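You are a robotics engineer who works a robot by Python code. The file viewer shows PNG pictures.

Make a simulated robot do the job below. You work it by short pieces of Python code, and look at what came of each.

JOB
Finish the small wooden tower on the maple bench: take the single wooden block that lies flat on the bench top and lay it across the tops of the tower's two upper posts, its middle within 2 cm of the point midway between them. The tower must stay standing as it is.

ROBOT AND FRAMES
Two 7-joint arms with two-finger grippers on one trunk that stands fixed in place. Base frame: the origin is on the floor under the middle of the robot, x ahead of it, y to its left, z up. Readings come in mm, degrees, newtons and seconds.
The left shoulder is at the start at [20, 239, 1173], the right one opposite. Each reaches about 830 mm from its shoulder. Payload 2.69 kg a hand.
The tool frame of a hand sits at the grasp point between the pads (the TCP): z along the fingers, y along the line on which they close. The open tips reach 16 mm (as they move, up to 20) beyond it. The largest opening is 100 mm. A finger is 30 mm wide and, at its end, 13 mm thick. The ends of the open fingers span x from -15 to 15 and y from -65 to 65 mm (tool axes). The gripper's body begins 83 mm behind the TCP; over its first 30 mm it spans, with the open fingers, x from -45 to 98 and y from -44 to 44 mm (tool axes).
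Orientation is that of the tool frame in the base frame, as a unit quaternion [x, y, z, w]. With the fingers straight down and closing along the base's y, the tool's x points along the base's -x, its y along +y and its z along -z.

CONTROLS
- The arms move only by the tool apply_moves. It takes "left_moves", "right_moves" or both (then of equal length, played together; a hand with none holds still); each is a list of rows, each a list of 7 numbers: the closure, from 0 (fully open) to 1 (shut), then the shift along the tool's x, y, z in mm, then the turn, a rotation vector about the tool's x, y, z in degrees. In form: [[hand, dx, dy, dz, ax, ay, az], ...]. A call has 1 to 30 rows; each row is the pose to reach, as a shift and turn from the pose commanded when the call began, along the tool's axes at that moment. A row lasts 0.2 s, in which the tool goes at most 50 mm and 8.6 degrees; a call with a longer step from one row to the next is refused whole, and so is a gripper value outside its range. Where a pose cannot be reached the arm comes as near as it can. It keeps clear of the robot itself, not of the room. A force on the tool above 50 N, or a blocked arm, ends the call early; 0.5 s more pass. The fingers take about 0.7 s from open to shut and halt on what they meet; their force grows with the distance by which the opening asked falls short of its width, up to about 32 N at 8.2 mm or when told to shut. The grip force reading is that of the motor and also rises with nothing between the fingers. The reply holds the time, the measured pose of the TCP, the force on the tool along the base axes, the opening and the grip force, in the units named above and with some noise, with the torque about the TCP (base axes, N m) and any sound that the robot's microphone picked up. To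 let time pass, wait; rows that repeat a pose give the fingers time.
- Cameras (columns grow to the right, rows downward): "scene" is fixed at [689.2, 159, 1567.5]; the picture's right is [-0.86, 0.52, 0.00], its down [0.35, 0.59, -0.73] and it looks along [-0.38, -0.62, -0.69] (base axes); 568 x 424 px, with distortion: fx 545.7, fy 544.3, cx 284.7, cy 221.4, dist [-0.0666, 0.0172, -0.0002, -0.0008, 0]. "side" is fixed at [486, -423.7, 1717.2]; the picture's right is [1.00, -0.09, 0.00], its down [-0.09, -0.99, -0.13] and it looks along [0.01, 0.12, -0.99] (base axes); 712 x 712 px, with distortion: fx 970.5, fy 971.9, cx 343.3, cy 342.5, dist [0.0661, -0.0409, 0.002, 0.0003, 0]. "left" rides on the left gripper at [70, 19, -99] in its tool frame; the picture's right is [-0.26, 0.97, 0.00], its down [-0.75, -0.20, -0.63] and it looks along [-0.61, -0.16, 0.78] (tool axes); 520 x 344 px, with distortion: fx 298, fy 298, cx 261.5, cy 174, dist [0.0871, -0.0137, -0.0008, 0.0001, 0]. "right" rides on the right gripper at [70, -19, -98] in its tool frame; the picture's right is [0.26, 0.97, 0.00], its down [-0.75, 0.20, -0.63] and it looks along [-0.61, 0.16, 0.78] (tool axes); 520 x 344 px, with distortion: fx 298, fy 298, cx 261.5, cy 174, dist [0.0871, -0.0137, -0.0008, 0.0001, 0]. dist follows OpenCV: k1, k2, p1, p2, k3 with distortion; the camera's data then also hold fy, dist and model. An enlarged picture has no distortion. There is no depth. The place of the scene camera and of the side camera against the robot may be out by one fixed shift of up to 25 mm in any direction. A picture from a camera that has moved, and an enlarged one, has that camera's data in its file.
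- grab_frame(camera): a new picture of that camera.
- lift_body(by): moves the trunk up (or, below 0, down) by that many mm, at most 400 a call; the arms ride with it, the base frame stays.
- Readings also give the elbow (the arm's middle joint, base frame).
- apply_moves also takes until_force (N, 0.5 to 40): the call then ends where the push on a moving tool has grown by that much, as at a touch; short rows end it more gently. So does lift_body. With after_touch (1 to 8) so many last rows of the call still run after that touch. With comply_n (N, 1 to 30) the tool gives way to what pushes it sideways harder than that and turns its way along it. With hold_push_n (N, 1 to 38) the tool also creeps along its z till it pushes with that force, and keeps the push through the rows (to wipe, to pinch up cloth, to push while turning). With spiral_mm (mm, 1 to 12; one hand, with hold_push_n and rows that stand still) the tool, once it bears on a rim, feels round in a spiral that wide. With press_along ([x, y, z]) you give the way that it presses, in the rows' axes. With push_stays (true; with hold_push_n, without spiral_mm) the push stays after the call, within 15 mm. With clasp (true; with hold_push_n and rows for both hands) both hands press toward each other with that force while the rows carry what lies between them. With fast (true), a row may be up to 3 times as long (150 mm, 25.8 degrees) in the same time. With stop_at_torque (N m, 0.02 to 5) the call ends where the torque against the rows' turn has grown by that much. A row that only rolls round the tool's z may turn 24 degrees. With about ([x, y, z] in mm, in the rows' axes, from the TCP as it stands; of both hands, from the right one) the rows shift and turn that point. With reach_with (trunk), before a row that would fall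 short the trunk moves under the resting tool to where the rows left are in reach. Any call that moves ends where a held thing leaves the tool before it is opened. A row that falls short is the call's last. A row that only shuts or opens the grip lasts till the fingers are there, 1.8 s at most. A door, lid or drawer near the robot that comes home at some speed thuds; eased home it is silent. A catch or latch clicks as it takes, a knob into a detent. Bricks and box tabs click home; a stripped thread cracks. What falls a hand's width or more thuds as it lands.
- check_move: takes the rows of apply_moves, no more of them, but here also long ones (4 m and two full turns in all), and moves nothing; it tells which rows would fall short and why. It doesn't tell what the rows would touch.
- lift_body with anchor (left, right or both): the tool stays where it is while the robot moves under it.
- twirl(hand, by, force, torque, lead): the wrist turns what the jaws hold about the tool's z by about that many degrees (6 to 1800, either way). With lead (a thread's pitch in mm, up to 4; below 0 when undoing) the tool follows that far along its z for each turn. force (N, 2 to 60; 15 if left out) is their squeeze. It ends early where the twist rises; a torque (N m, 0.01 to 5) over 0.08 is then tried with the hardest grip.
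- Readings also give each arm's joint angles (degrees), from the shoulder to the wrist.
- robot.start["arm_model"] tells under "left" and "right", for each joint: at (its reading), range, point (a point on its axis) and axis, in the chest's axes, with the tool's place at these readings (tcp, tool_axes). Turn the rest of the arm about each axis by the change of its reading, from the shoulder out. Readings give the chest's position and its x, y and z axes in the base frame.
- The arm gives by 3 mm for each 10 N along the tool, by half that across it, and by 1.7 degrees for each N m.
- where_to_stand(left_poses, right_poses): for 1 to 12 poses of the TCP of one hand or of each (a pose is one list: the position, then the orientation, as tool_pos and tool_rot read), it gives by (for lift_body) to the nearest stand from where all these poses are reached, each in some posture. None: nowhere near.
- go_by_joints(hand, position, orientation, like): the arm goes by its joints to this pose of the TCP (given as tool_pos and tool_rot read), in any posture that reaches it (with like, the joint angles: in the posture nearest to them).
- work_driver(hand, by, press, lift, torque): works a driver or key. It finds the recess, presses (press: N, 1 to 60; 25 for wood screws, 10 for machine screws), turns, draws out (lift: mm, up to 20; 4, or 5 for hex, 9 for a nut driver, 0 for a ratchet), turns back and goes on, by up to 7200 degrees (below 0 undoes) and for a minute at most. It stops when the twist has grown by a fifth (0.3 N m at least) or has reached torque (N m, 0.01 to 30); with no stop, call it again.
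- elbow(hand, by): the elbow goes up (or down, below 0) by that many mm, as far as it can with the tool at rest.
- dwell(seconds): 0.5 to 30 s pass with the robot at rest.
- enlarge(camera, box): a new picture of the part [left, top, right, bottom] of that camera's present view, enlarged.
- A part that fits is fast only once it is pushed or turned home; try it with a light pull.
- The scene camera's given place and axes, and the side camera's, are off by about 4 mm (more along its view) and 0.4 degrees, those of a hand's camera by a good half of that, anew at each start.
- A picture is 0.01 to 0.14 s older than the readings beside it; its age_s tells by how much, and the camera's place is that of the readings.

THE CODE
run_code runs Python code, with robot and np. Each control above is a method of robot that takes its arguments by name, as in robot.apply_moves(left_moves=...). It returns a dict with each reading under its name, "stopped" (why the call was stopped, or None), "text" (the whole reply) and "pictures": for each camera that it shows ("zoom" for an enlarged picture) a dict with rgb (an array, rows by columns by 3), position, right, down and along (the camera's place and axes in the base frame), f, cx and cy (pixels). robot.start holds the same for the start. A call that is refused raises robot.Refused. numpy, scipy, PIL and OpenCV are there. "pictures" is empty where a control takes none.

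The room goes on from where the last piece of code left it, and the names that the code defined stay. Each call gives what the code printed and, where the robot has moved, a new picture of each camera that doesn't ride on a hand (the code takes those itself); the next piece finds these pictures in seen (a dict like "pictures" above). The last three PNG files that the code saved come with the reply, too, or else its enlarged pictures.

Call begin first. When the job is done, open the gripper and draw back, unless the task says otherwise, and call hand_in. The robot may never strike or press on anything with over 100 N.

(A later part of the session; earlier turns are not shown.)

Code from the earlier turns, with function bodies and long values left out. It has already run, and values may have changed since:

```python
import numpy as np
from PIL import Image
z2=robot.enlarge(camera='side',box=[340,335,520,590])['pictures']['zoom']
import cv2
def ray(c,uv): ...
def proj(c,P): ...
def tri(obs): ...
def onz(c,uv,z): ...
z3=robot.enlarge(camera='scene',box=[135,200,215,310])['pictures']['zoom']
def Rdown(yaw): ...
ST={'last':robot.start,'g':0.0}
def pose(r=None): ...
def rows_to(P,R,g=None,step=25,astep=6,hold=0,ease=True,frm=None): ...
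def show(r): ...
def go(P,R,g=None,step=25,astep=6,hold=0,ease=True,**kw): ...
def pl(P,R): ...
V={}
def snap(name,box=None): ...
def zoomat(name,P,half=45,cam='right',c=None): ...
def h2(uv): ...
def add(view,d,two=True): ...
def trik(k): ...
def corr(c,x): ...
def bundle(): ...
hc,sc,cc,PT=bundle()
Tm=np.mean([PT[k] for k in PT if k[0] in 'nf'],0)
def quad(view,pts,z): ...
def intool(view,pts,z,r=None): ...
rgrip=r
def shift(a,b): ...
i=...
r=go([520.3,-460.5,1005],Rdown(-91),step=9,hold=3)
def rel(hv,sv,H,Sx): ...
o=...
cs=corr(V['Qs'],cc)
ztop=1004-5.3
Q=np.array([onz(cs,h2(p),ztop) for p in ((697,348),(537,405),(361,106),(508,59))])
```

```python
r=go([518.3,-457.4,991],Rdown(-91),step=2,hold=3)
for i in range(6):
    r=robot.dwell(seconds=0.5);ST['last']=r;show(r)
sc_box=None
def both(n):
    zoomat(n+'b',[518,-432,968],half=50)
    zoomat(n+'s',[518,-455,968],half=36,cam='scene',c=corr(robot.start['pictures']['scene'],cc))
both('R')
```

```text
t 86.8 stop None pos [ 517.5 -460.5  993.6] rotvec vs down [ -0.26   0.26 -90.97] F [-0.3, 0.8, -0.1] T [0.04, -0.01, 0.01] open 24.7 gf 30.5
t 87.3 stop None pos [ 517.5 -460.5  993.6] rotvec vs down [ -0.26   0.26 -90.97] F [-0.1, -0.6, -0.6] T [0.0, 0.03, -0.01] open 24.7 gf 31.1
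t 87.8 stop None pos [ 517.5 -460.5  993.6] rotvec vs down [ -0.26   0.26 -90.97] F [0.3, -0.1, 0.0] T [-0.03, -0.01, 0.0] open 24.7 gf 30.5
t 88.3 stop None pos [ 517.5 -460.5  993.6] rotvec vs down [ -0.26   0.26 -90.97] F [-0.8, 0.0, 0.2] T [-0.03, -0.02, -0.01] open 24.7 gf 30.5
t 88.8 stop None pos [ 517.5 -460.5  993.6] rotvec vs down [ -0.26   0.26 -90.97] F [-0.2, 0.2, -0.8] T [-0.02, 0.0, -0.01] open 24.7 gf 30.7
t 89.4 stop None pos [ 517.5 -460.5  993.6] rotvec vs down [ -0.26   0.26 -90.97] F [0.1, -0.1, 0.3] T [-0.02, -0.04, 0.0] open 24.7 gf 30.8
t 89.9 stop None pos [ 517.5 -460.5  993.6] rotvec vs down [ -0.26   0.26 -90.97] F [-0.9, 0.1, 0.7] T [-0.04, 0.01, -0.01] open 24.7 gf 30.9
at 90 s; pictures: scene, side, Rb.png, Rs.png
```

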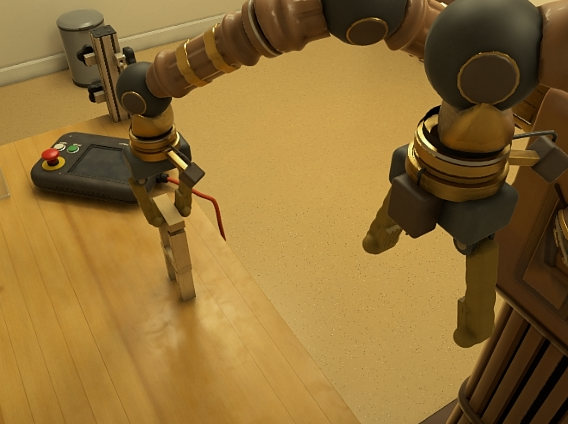

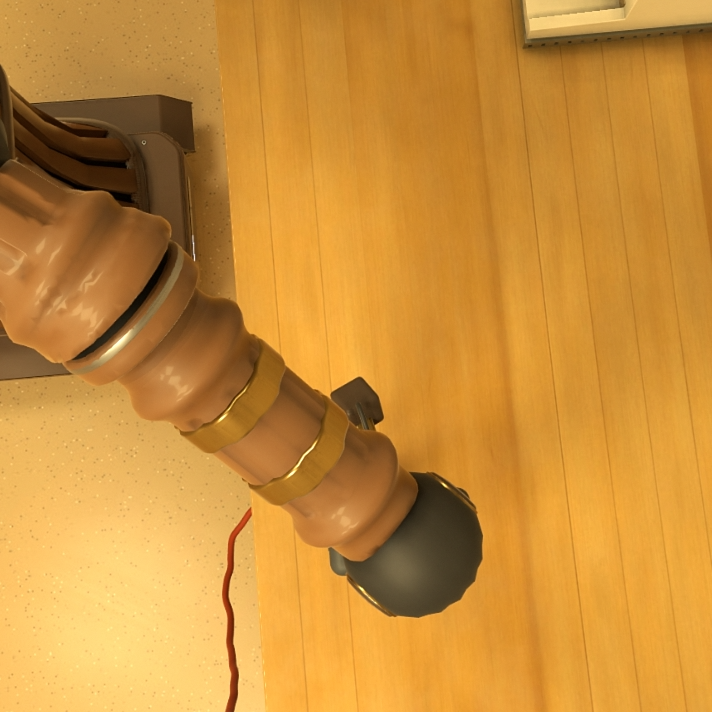

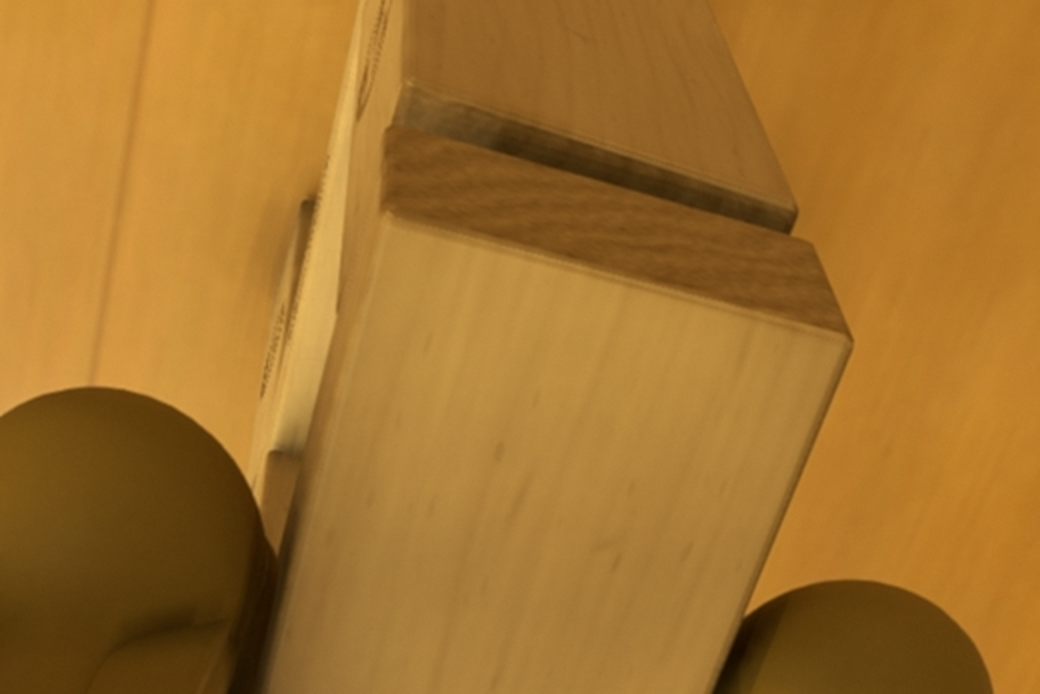

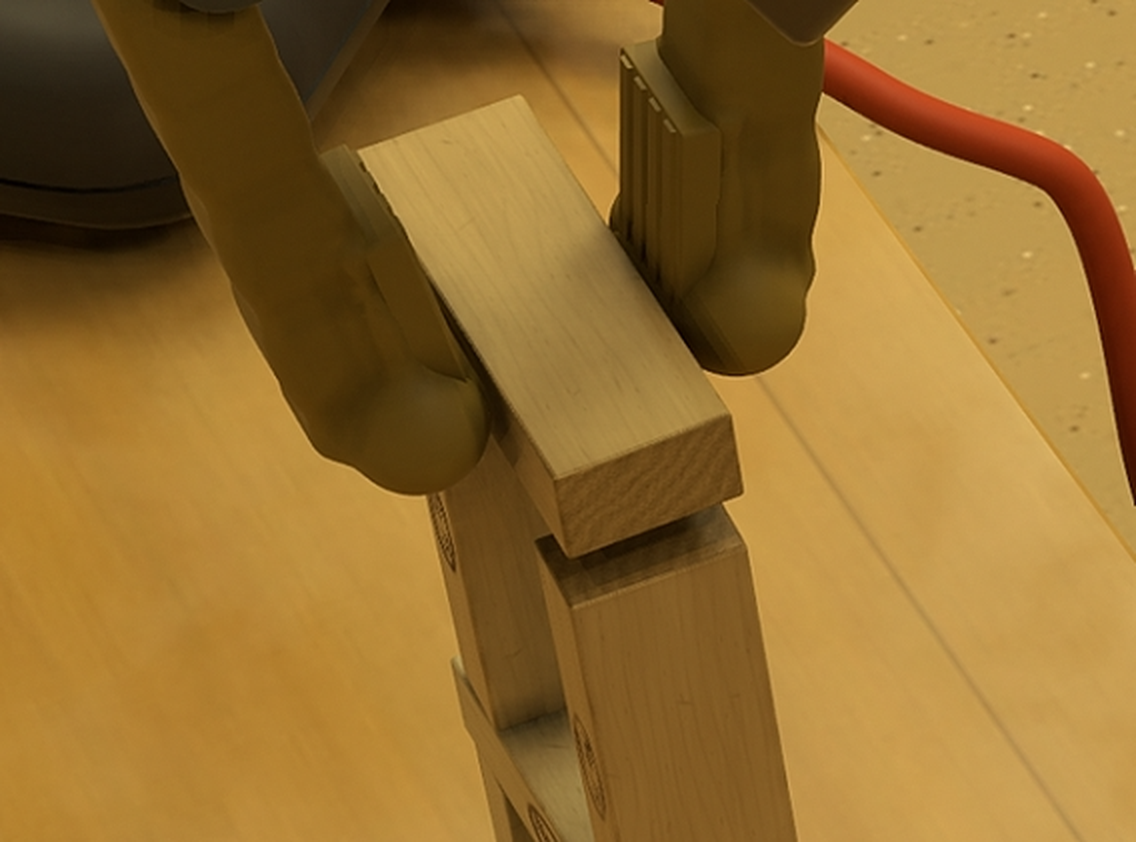

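```python
o=rel('Rb','Rs',dict(d=(385,213),a=(853,341),d0=(387,125),a0=(812,243),n1=(406,79),n2=(798,211)),
      dict(d=(731,414),a=(554,478),d0=(743,493),a0=(569,559),n1=(746,544),n2=(572,607)))
print('block near bottom edge - post near top edge',(o['d0']+o['a0']-o['n1']-o['n2'])/2)
cs=corr(V['Rs'],cc)
Q=np.array([onz(cs,h2(p),993.6-5.3) for p in ((731,414),(554,478),(358,150),(522,95))]);print(Q,Q.mean(0))
print(np.array([onz(cs,h2(p),964.15) for p in ((746,544),(572,607))]))
```

```text
d [ 505.6  -424.15  988.  ] [0.3, 0.3]
a [ 530.06 -424.51  988.16] [0.3, 0.3]
d0 [ 505.65 -424.12  973.78] [0.5, 0.5]
a0 [ 530.15 -424.48  973.6 ] [0.4, 0.4]
n1 [ 506.55 -423.77  965.16] [0.5, 0.5]
n2 [ 530.92 -425.34  964.5 ] [0.3, 0.3]
block near bottom edge - post near top edge [-0.84  0.25  8.86]
[[ 505.91 -424.    988.3 ]
 [ 530.27 -424.64  988.3 ]
 [ 528.31 -499.16  988.3 ]
 [ 504.76 -498.46  988.3 ]] [ 517.31 -461.57  988.3 ]
[[ 506.64 -425.06  964.15]
 [ 531.02 -425.93  964.15]]
at 90 s; pictures: none, as the robot has not moved
```

```python
def down(d,n,hold=3,dx=0,dy=0,**kw):
    g=ST['g'];rows=[[g,dx*k/n,dy*k/n,d*k/n,0,0,0] for k in range(1,n+1)];rows+=[rows[-1]]*hold
    r=robot.apply_moves(right_moves=rows,**kw);ST['last']=r;show(r);print('meanF',r.get('right_mean force'));return r
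r=down(4.5,9,hold=5)
both('S')
```

```text
t 92.7 stop None pos [ 518.  -460.6  987.1] rotvec vs down [ -0.26   0.26 -90.97] F [0.6, -0.4, 0.0] T [-0.04, 0.04, 0.02] open 24.7 gf 30.5
meanF [-0.16, 0.22, -0.08]
at 93 s; pictures: scene, side, Sb.png, Ss.png
```

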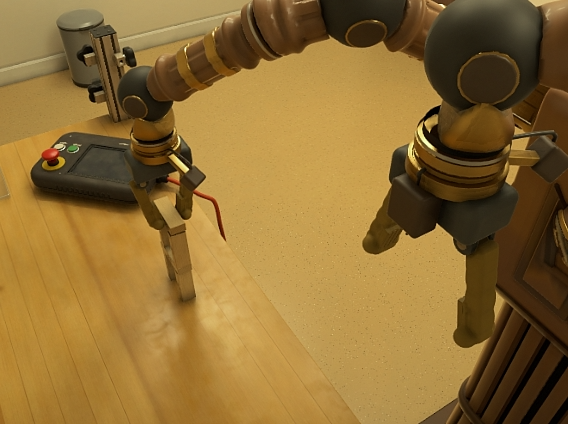

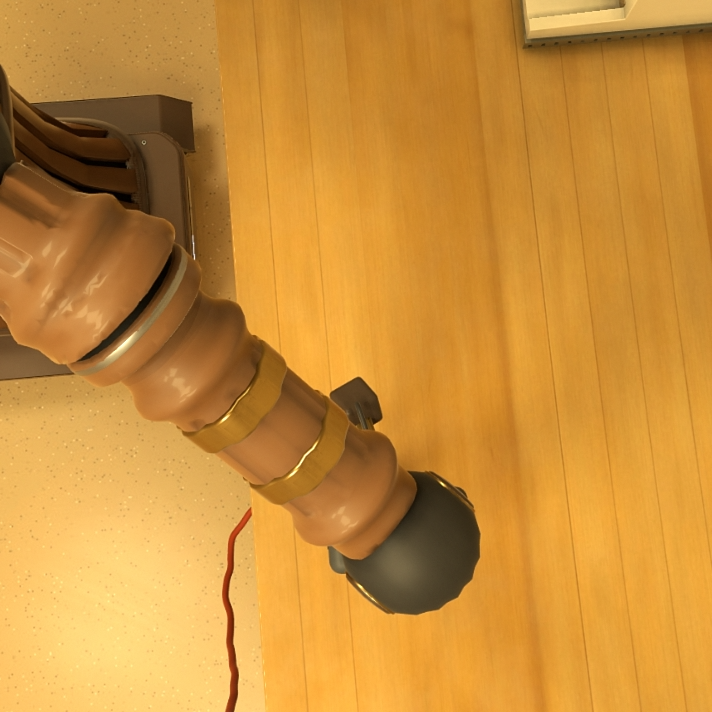

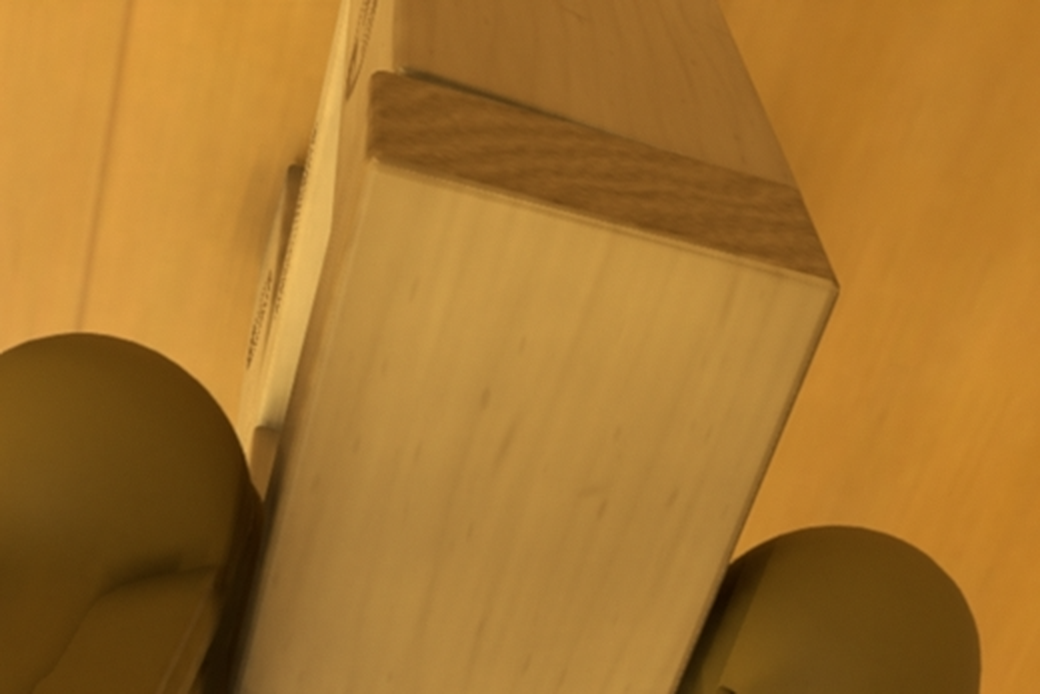

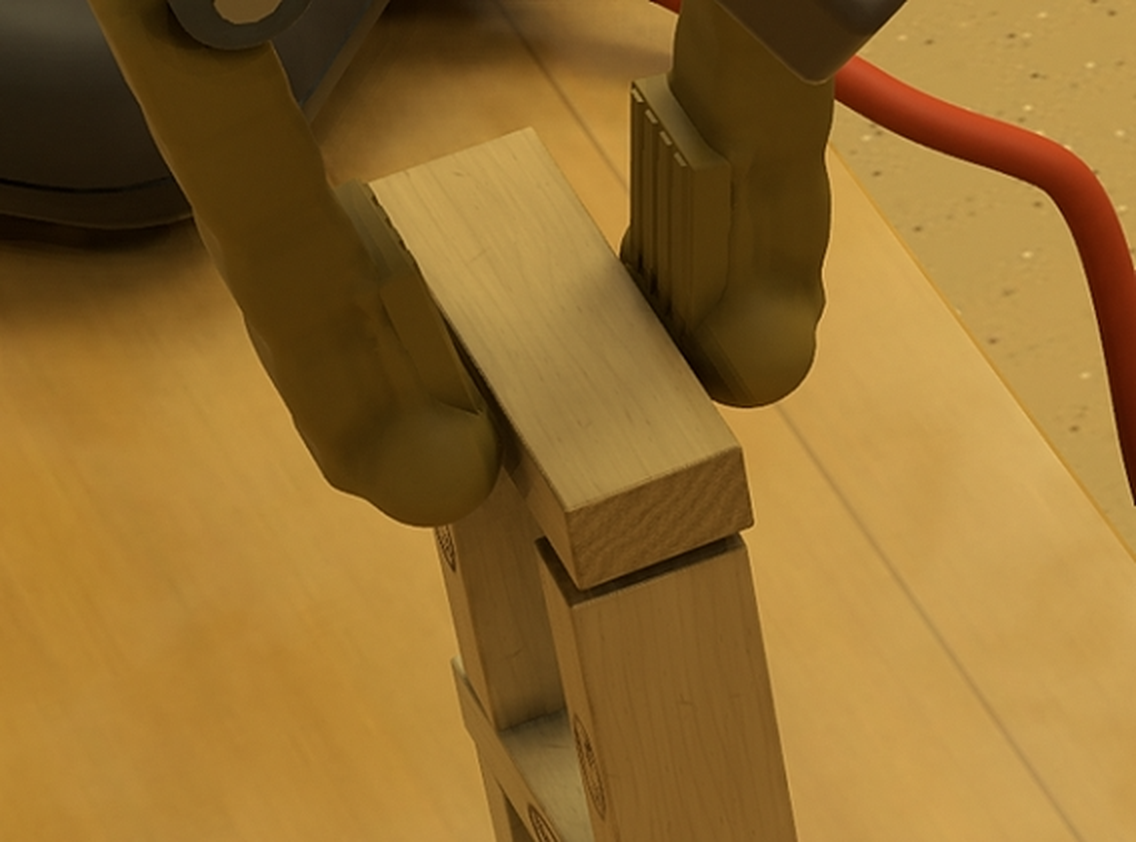

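```python
o=rel('Sb','Ss',dict(d=(372,159),a=(839,287),d0=(373,71),a0=(797,188),n1=(400,66)),
      dict(d=(741,447),a=(565,511),d0=(753,526),a0=(580,591),n1=(746,544)))
print(o['d0']-o['n1'])
r=down(2.0,6,hold=5,dy=0.6)
both('T')
```

```text
d [ 504.92 -423.71  982.07] [0.5, 0.5]
a [ 529.45 -424.12  982.17] [0.5, 0.5]
d0 [ 504.93 -423.69  967.71] [0.7, 0.7]
a0 [ 529.47 -424.02  967.68] [0.6, 0.6]
n1 [ 506.38 -423.75  965.05] [0.6, 0.6]
[-1.44  0.06  2.65]
t 95.0 stop None pos [ 518.1 -458.3  986.4] rotvec vs down [ -0.26   0.26 -90.97] F [0.2, 0.2, -0.6] T [0.0, 0.0, 0.03] open 24.7 gf 30.5
meanF [-0.28, -0.1, -0.12]
at 95 s; pictures: scene, side, Tb.png, Ts.png
```

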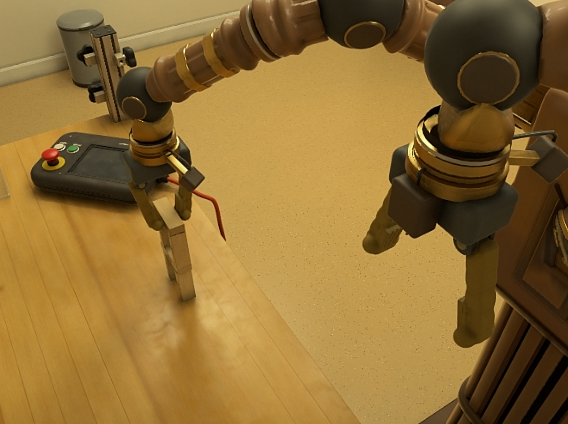

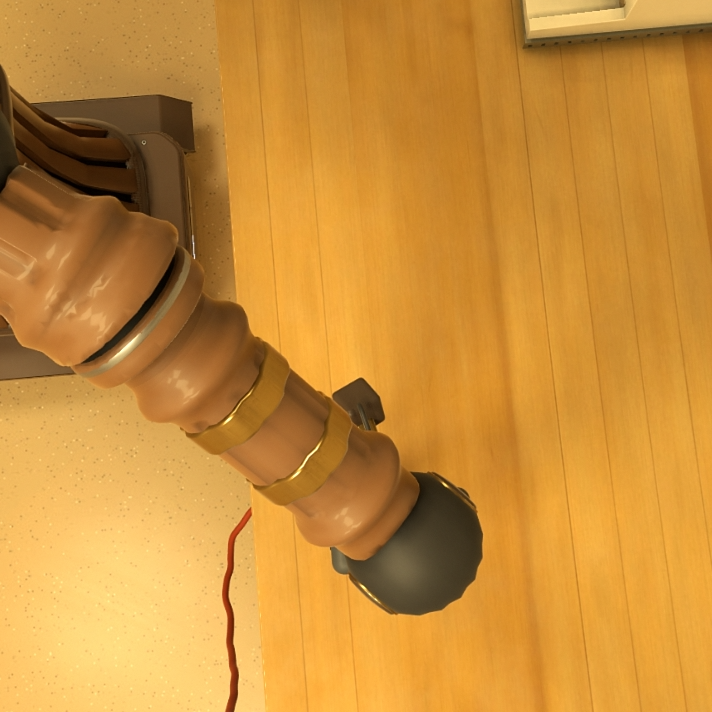

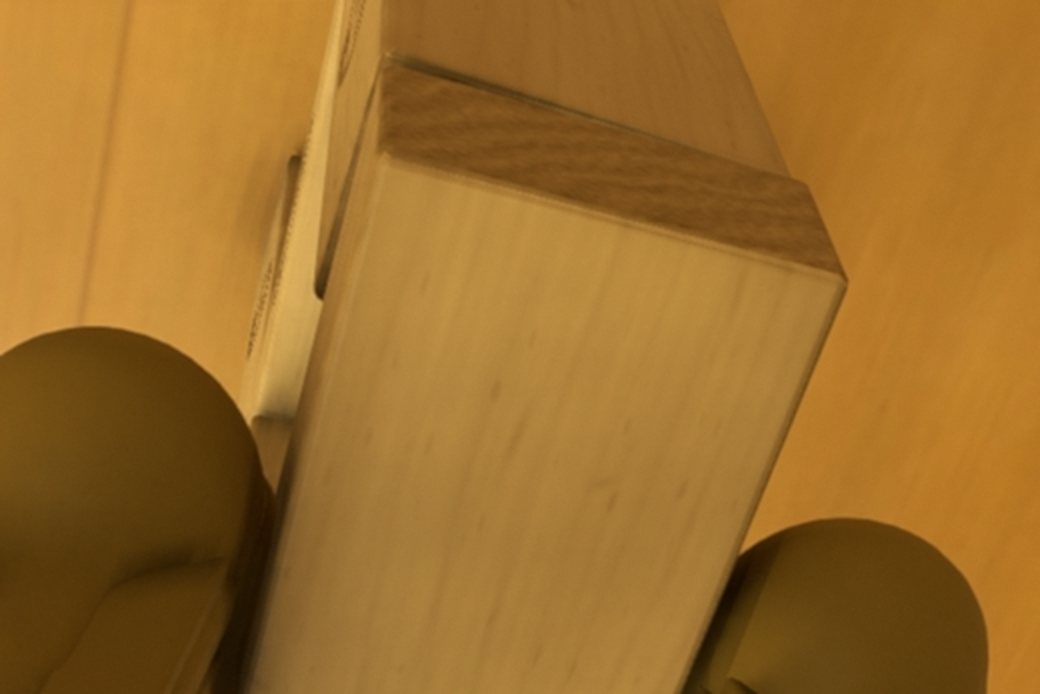

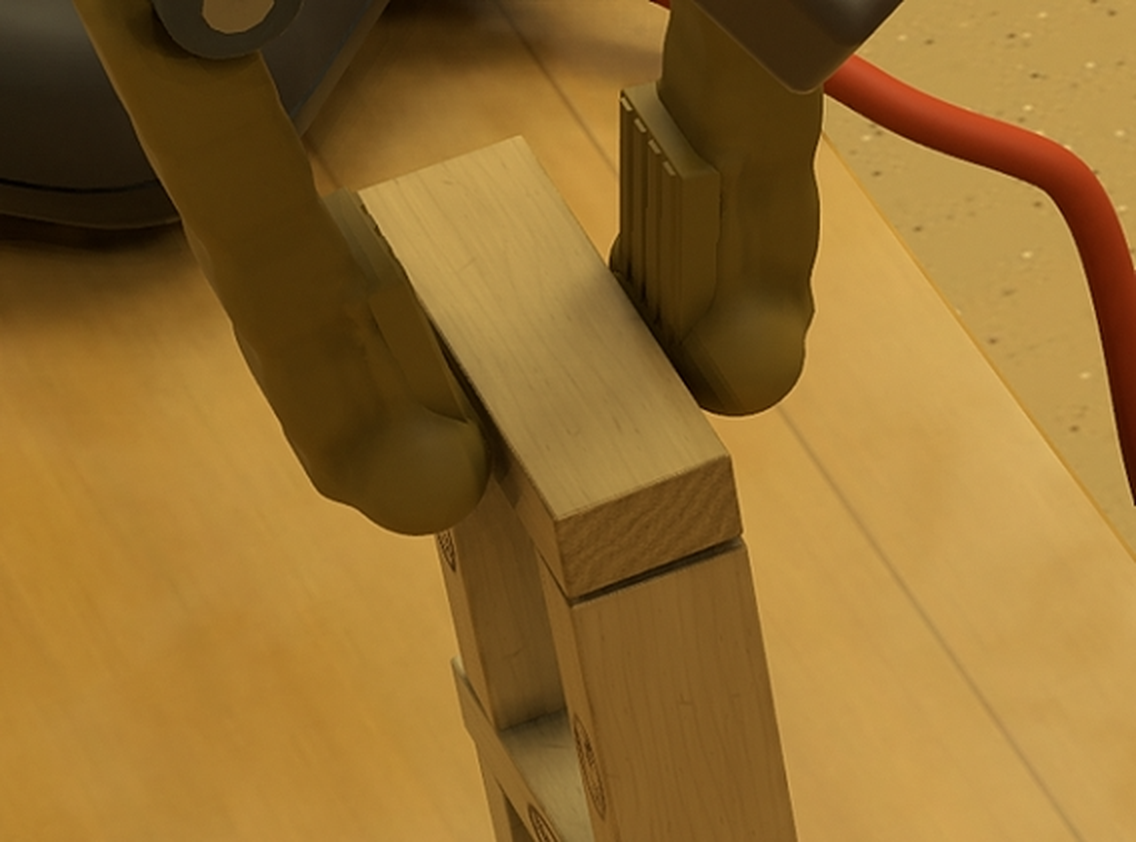

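```python
o=rel('Tb','Ts',dict(d=(381,152),a=(847,280),d0=(384,65),a0=(806,182),n1=(386,54)),
      dict(d=(731,456),a=(554,520),d0=(743,534),a0=(569,599),n1=(746,544)))
print(o['d0']-o['n1'])
r=down(1.0,4,hold=5,until_force=2)
both('U')
```

```text
d [ 505.91 -423.72  980.87] [1.1, 1.1]
a [ 530.55 -424.4   980.6 ] [1.0, 1.0]
d0 [ 505.99 -423.58  966.83] [1.2, 1.2]
a0 [ 530.57 -424.2   966.39] [1.2, 1.2]
n1 [ 505.97 -423.41  965.12] [1.2, 1.2]
[ 0.02 -0.17  1.71]
t 97.0 stop None pos [ 517.7 -458.9  984.6] rotvec vs down [ -0.26   0.26 -90.97] F [0.7, -0.8, 0.0] T [-0.01, 0.01, 0.02] open 24.7 gf 30.7
meanF [0.19, -0.08, -0.12]
at 97 s; pictures: scene, side, Ub.png, Us.png
```

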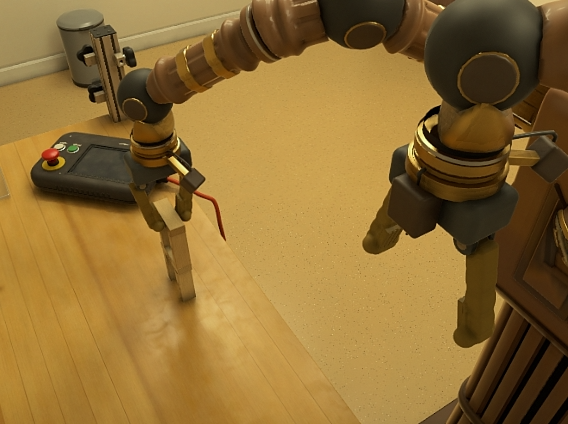

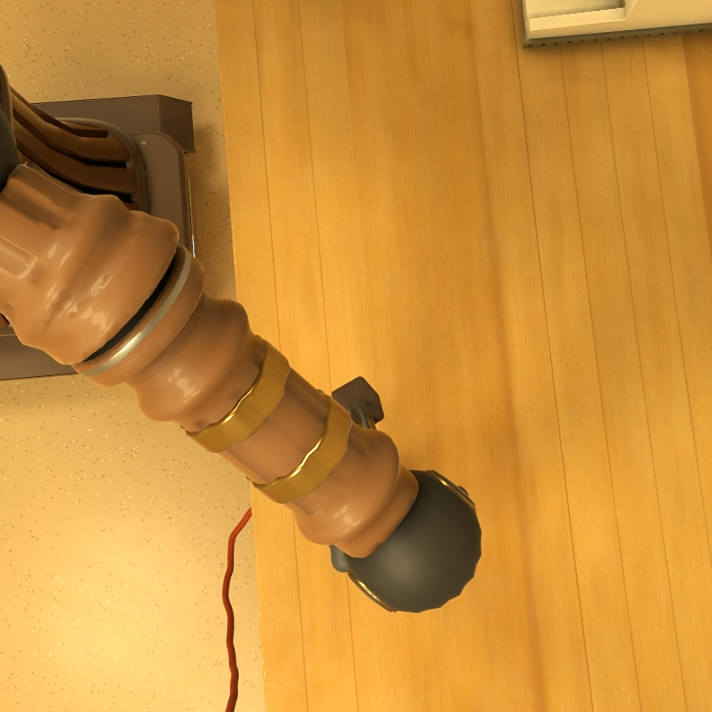

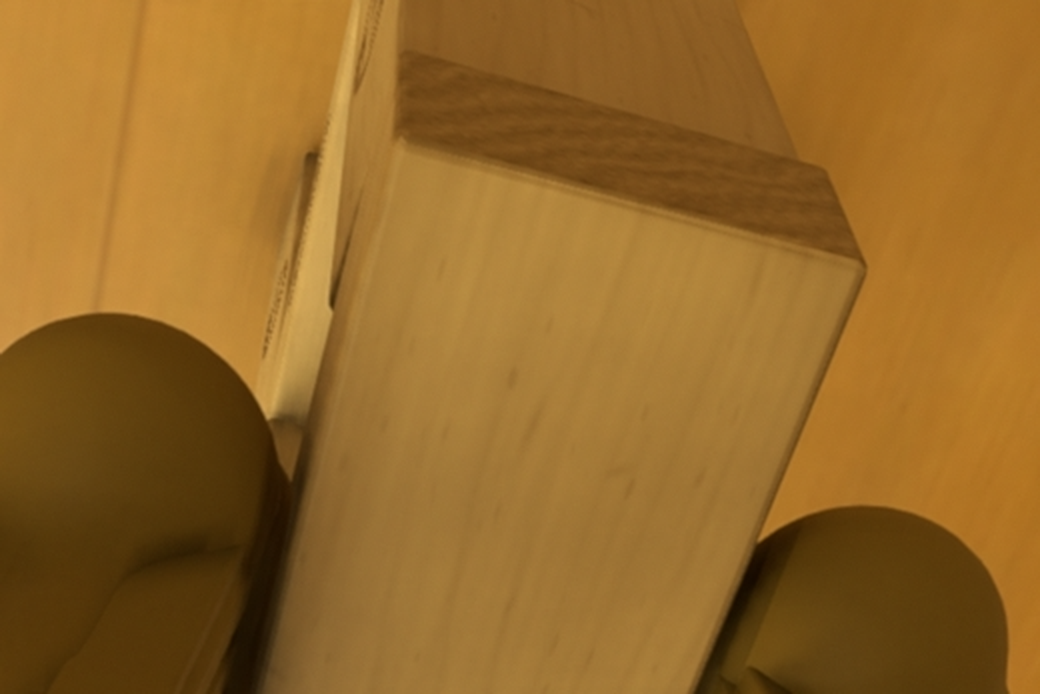

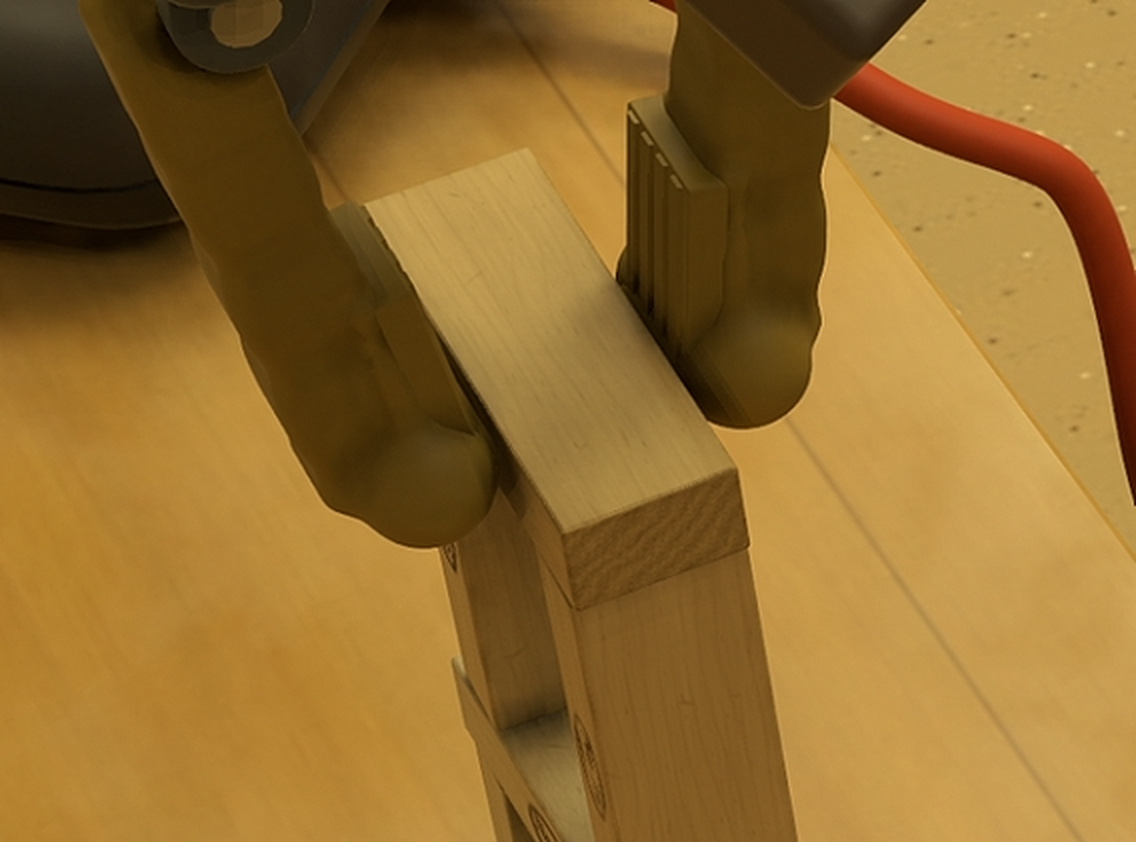

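```python
rows=[[g,0,0,0,0,0,0] for g in (0.80,0.76,0.72,0.68,0.63,0.57,0.5,0.5,0.5)]
r=robot.apply_moves(right_moves=rows);ST['last']=r;ST['g']=0.5;show(r);print([l for l in r['text'].split('\n') if 'heard' in l])
snap('W')
zoomat('Ws',[518,-455,950],half=45,cam='scene',c=corr(robot.start['pictures']['scene'],cc))
```

```text
t 99.8 stop None pos [ 518.1 -459.8  985.7] rotvec vs down [  0.     0.38 -90.97] F [-0.1, -0.6, -0.6] T [0.03, 0.03, -0.02] open 49.5 gf 0.1
[]
at 100 s; pictures: scene, side, W.png, Ws.png
```

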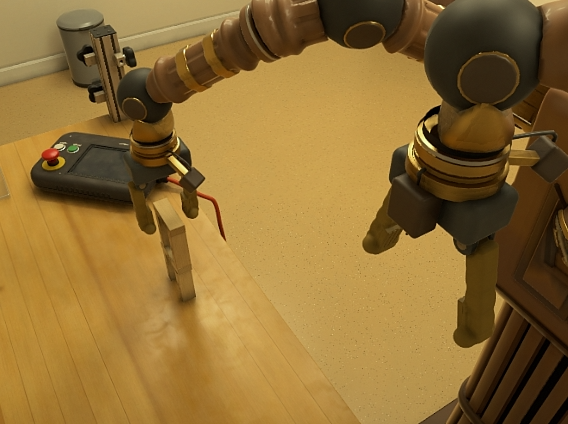

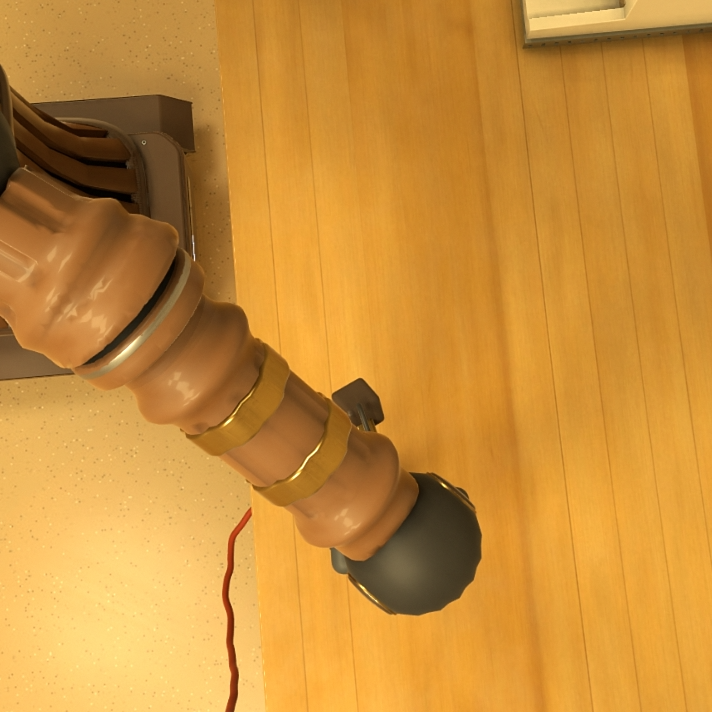

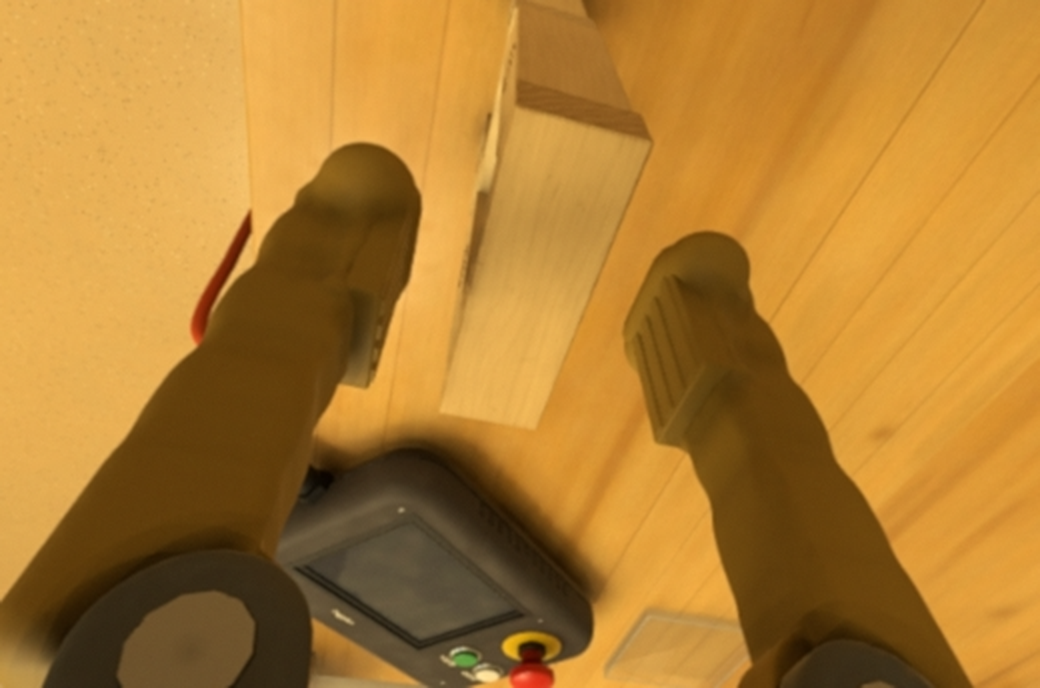

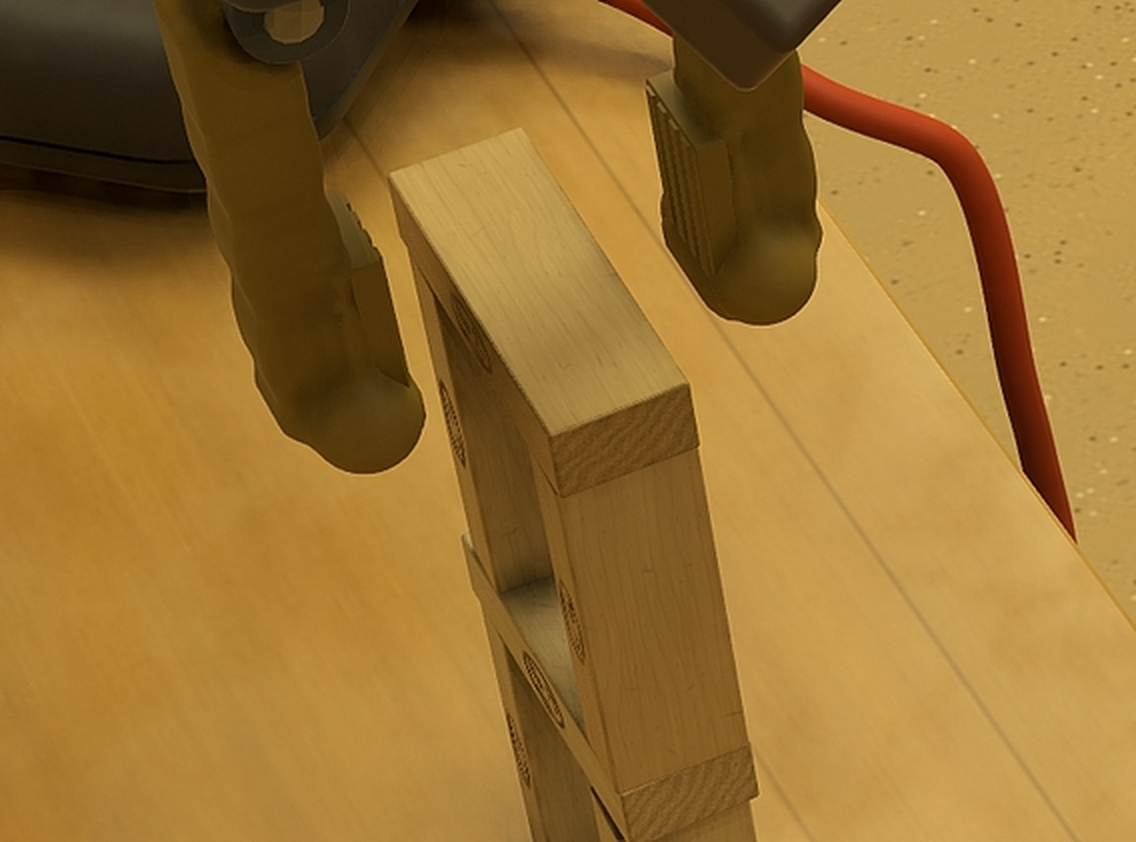

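```python
r=robot.apply_moves(right_moves=[[g,0,0,0,0,0,0] for g in (0.35,0.2,0.05,0,0)]);ST['last']=r;ST['g']=0
r=go([518,-459,1080],Rdown(-91),g=0,step=12,hold=1)
r=go([350,-345,1110],Rdown(-20),g=0,step=20,hold=2)
r=robot.dwell(seconds=5);ST['last']=r;show(r);print([l for l in r['text'].split('\n') if 'heard' in l])
z2c=robot.enlarge(camera='side',box=[340,335,520,590])['pictures']['zoom']
z3c=robot.enlarge(camera='scene',box=[135,200,215,310])['pictures']['zoom']
Image.fromarray(np.hstack([z2['rgb'],z2c['rgb']])).save('cmp1.png')
Image.fromarray(np.hstack([z3['rgb'],z3c['rgb']])).save('cmp2.png')
```

```text
t 104.9 stop None pos [ 517.1 -460.  1080.9] rotvec vs down [  0.26   0.26 -90.97] F [0.5, 0.0, -0.3] T [-0.02, 0.02, -0.01] open 99.7 gf 0.0
t 108.9 stop None pos [ 348.5 -341.9 1107.4] rotvec vs down [ -0.12  -0.58 -19.92] F [0.8, 0.1, -0.8] T [0.01, 0.0, 0.01] open 99.7 gf 0.1
t 113.9 stop None pos [ 348.6 -342.  1107.3] rotvec vs down [ -0.12  -0.58 -19.92] F [0.2, -0.7, -0.5] T [0.0, 0.03, 0.01] open 99.7 gf 0.1
[]
at 114 s; pictures: scene, side, cmp1.png, cmp2.png
```

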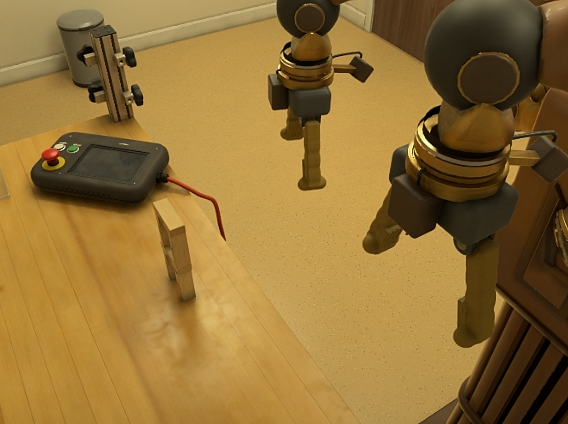

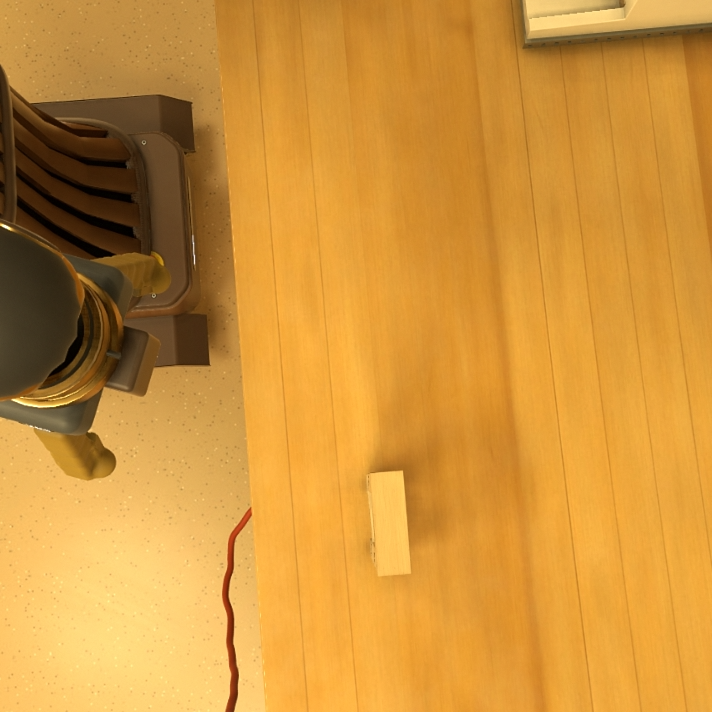

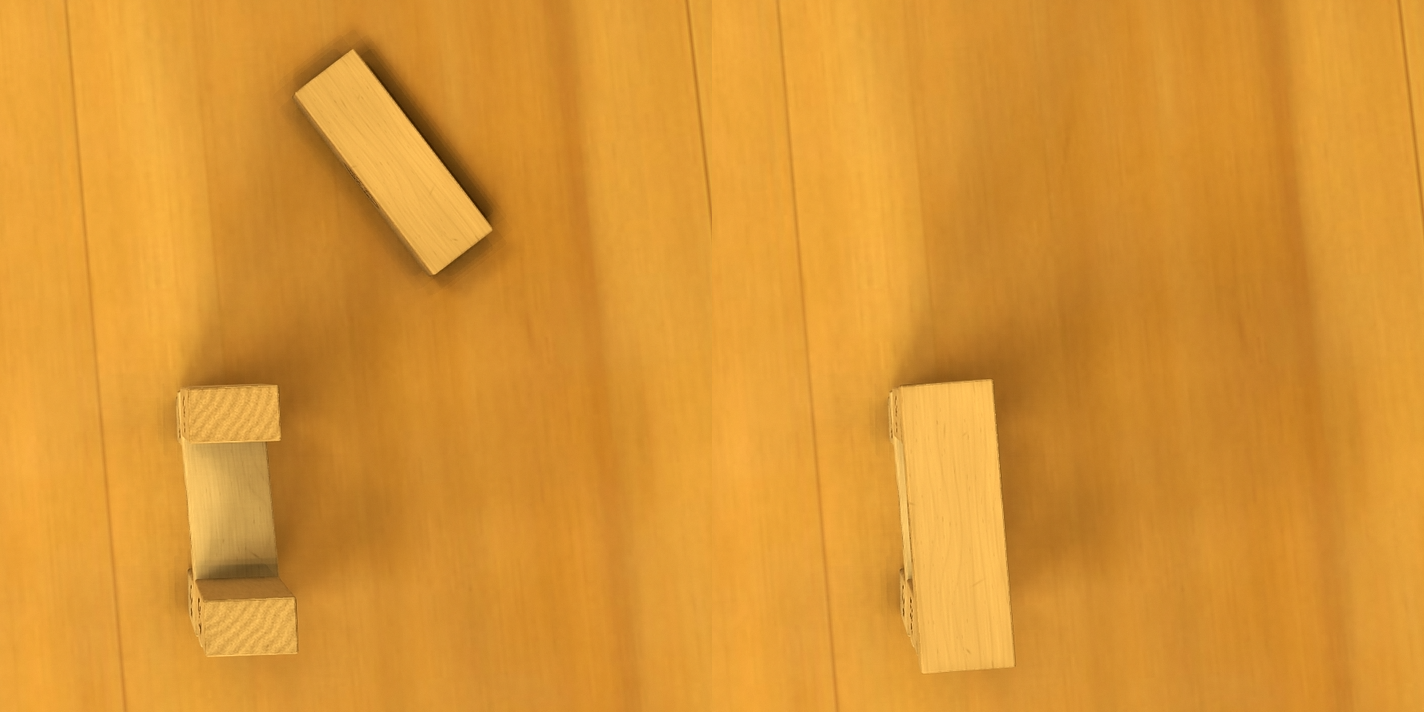

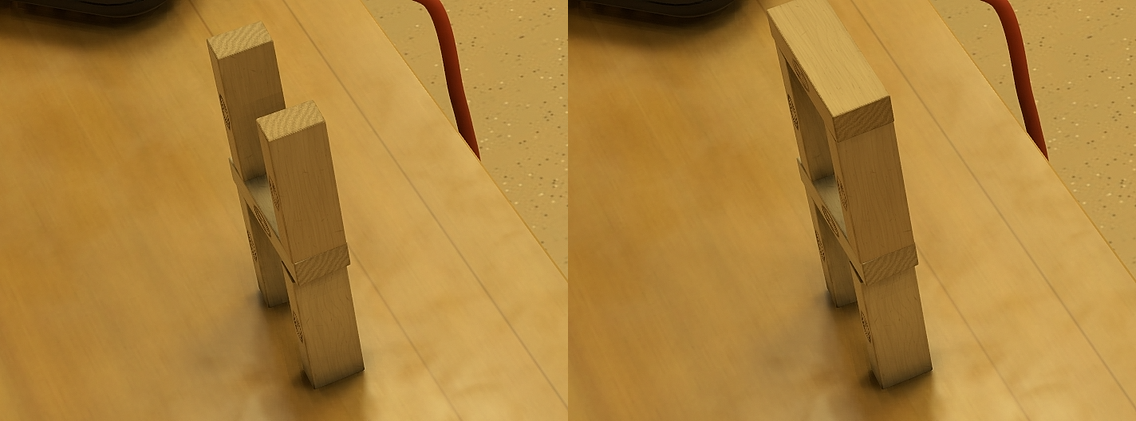

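```python
c=corr(z2c,sc)
Q=np.array([onz(c,(u-712,v),978.8) for u,v in ((901,385),(993,379),(1015,667),(921,673))])
print(Q,Q.mean(0),'offset from post midpoint',Q.mean(0)[:2]-Tm[:2])
```

```text
[[ 506.52 -423.28  978.8 ]
 [ 530.93 -423.84  978.8 ]
 [ 529.55 -498.61  978.8 ]
 [ 504.94 -498.    978.8 ]] [ 517.98 -460.93  978.8 ] offset from post midpoint [ 0.06 -0.76]
at 114 s; pictures: none, as the robot has not moved
```

Request:
hand_in()

```text
Handed in.
```

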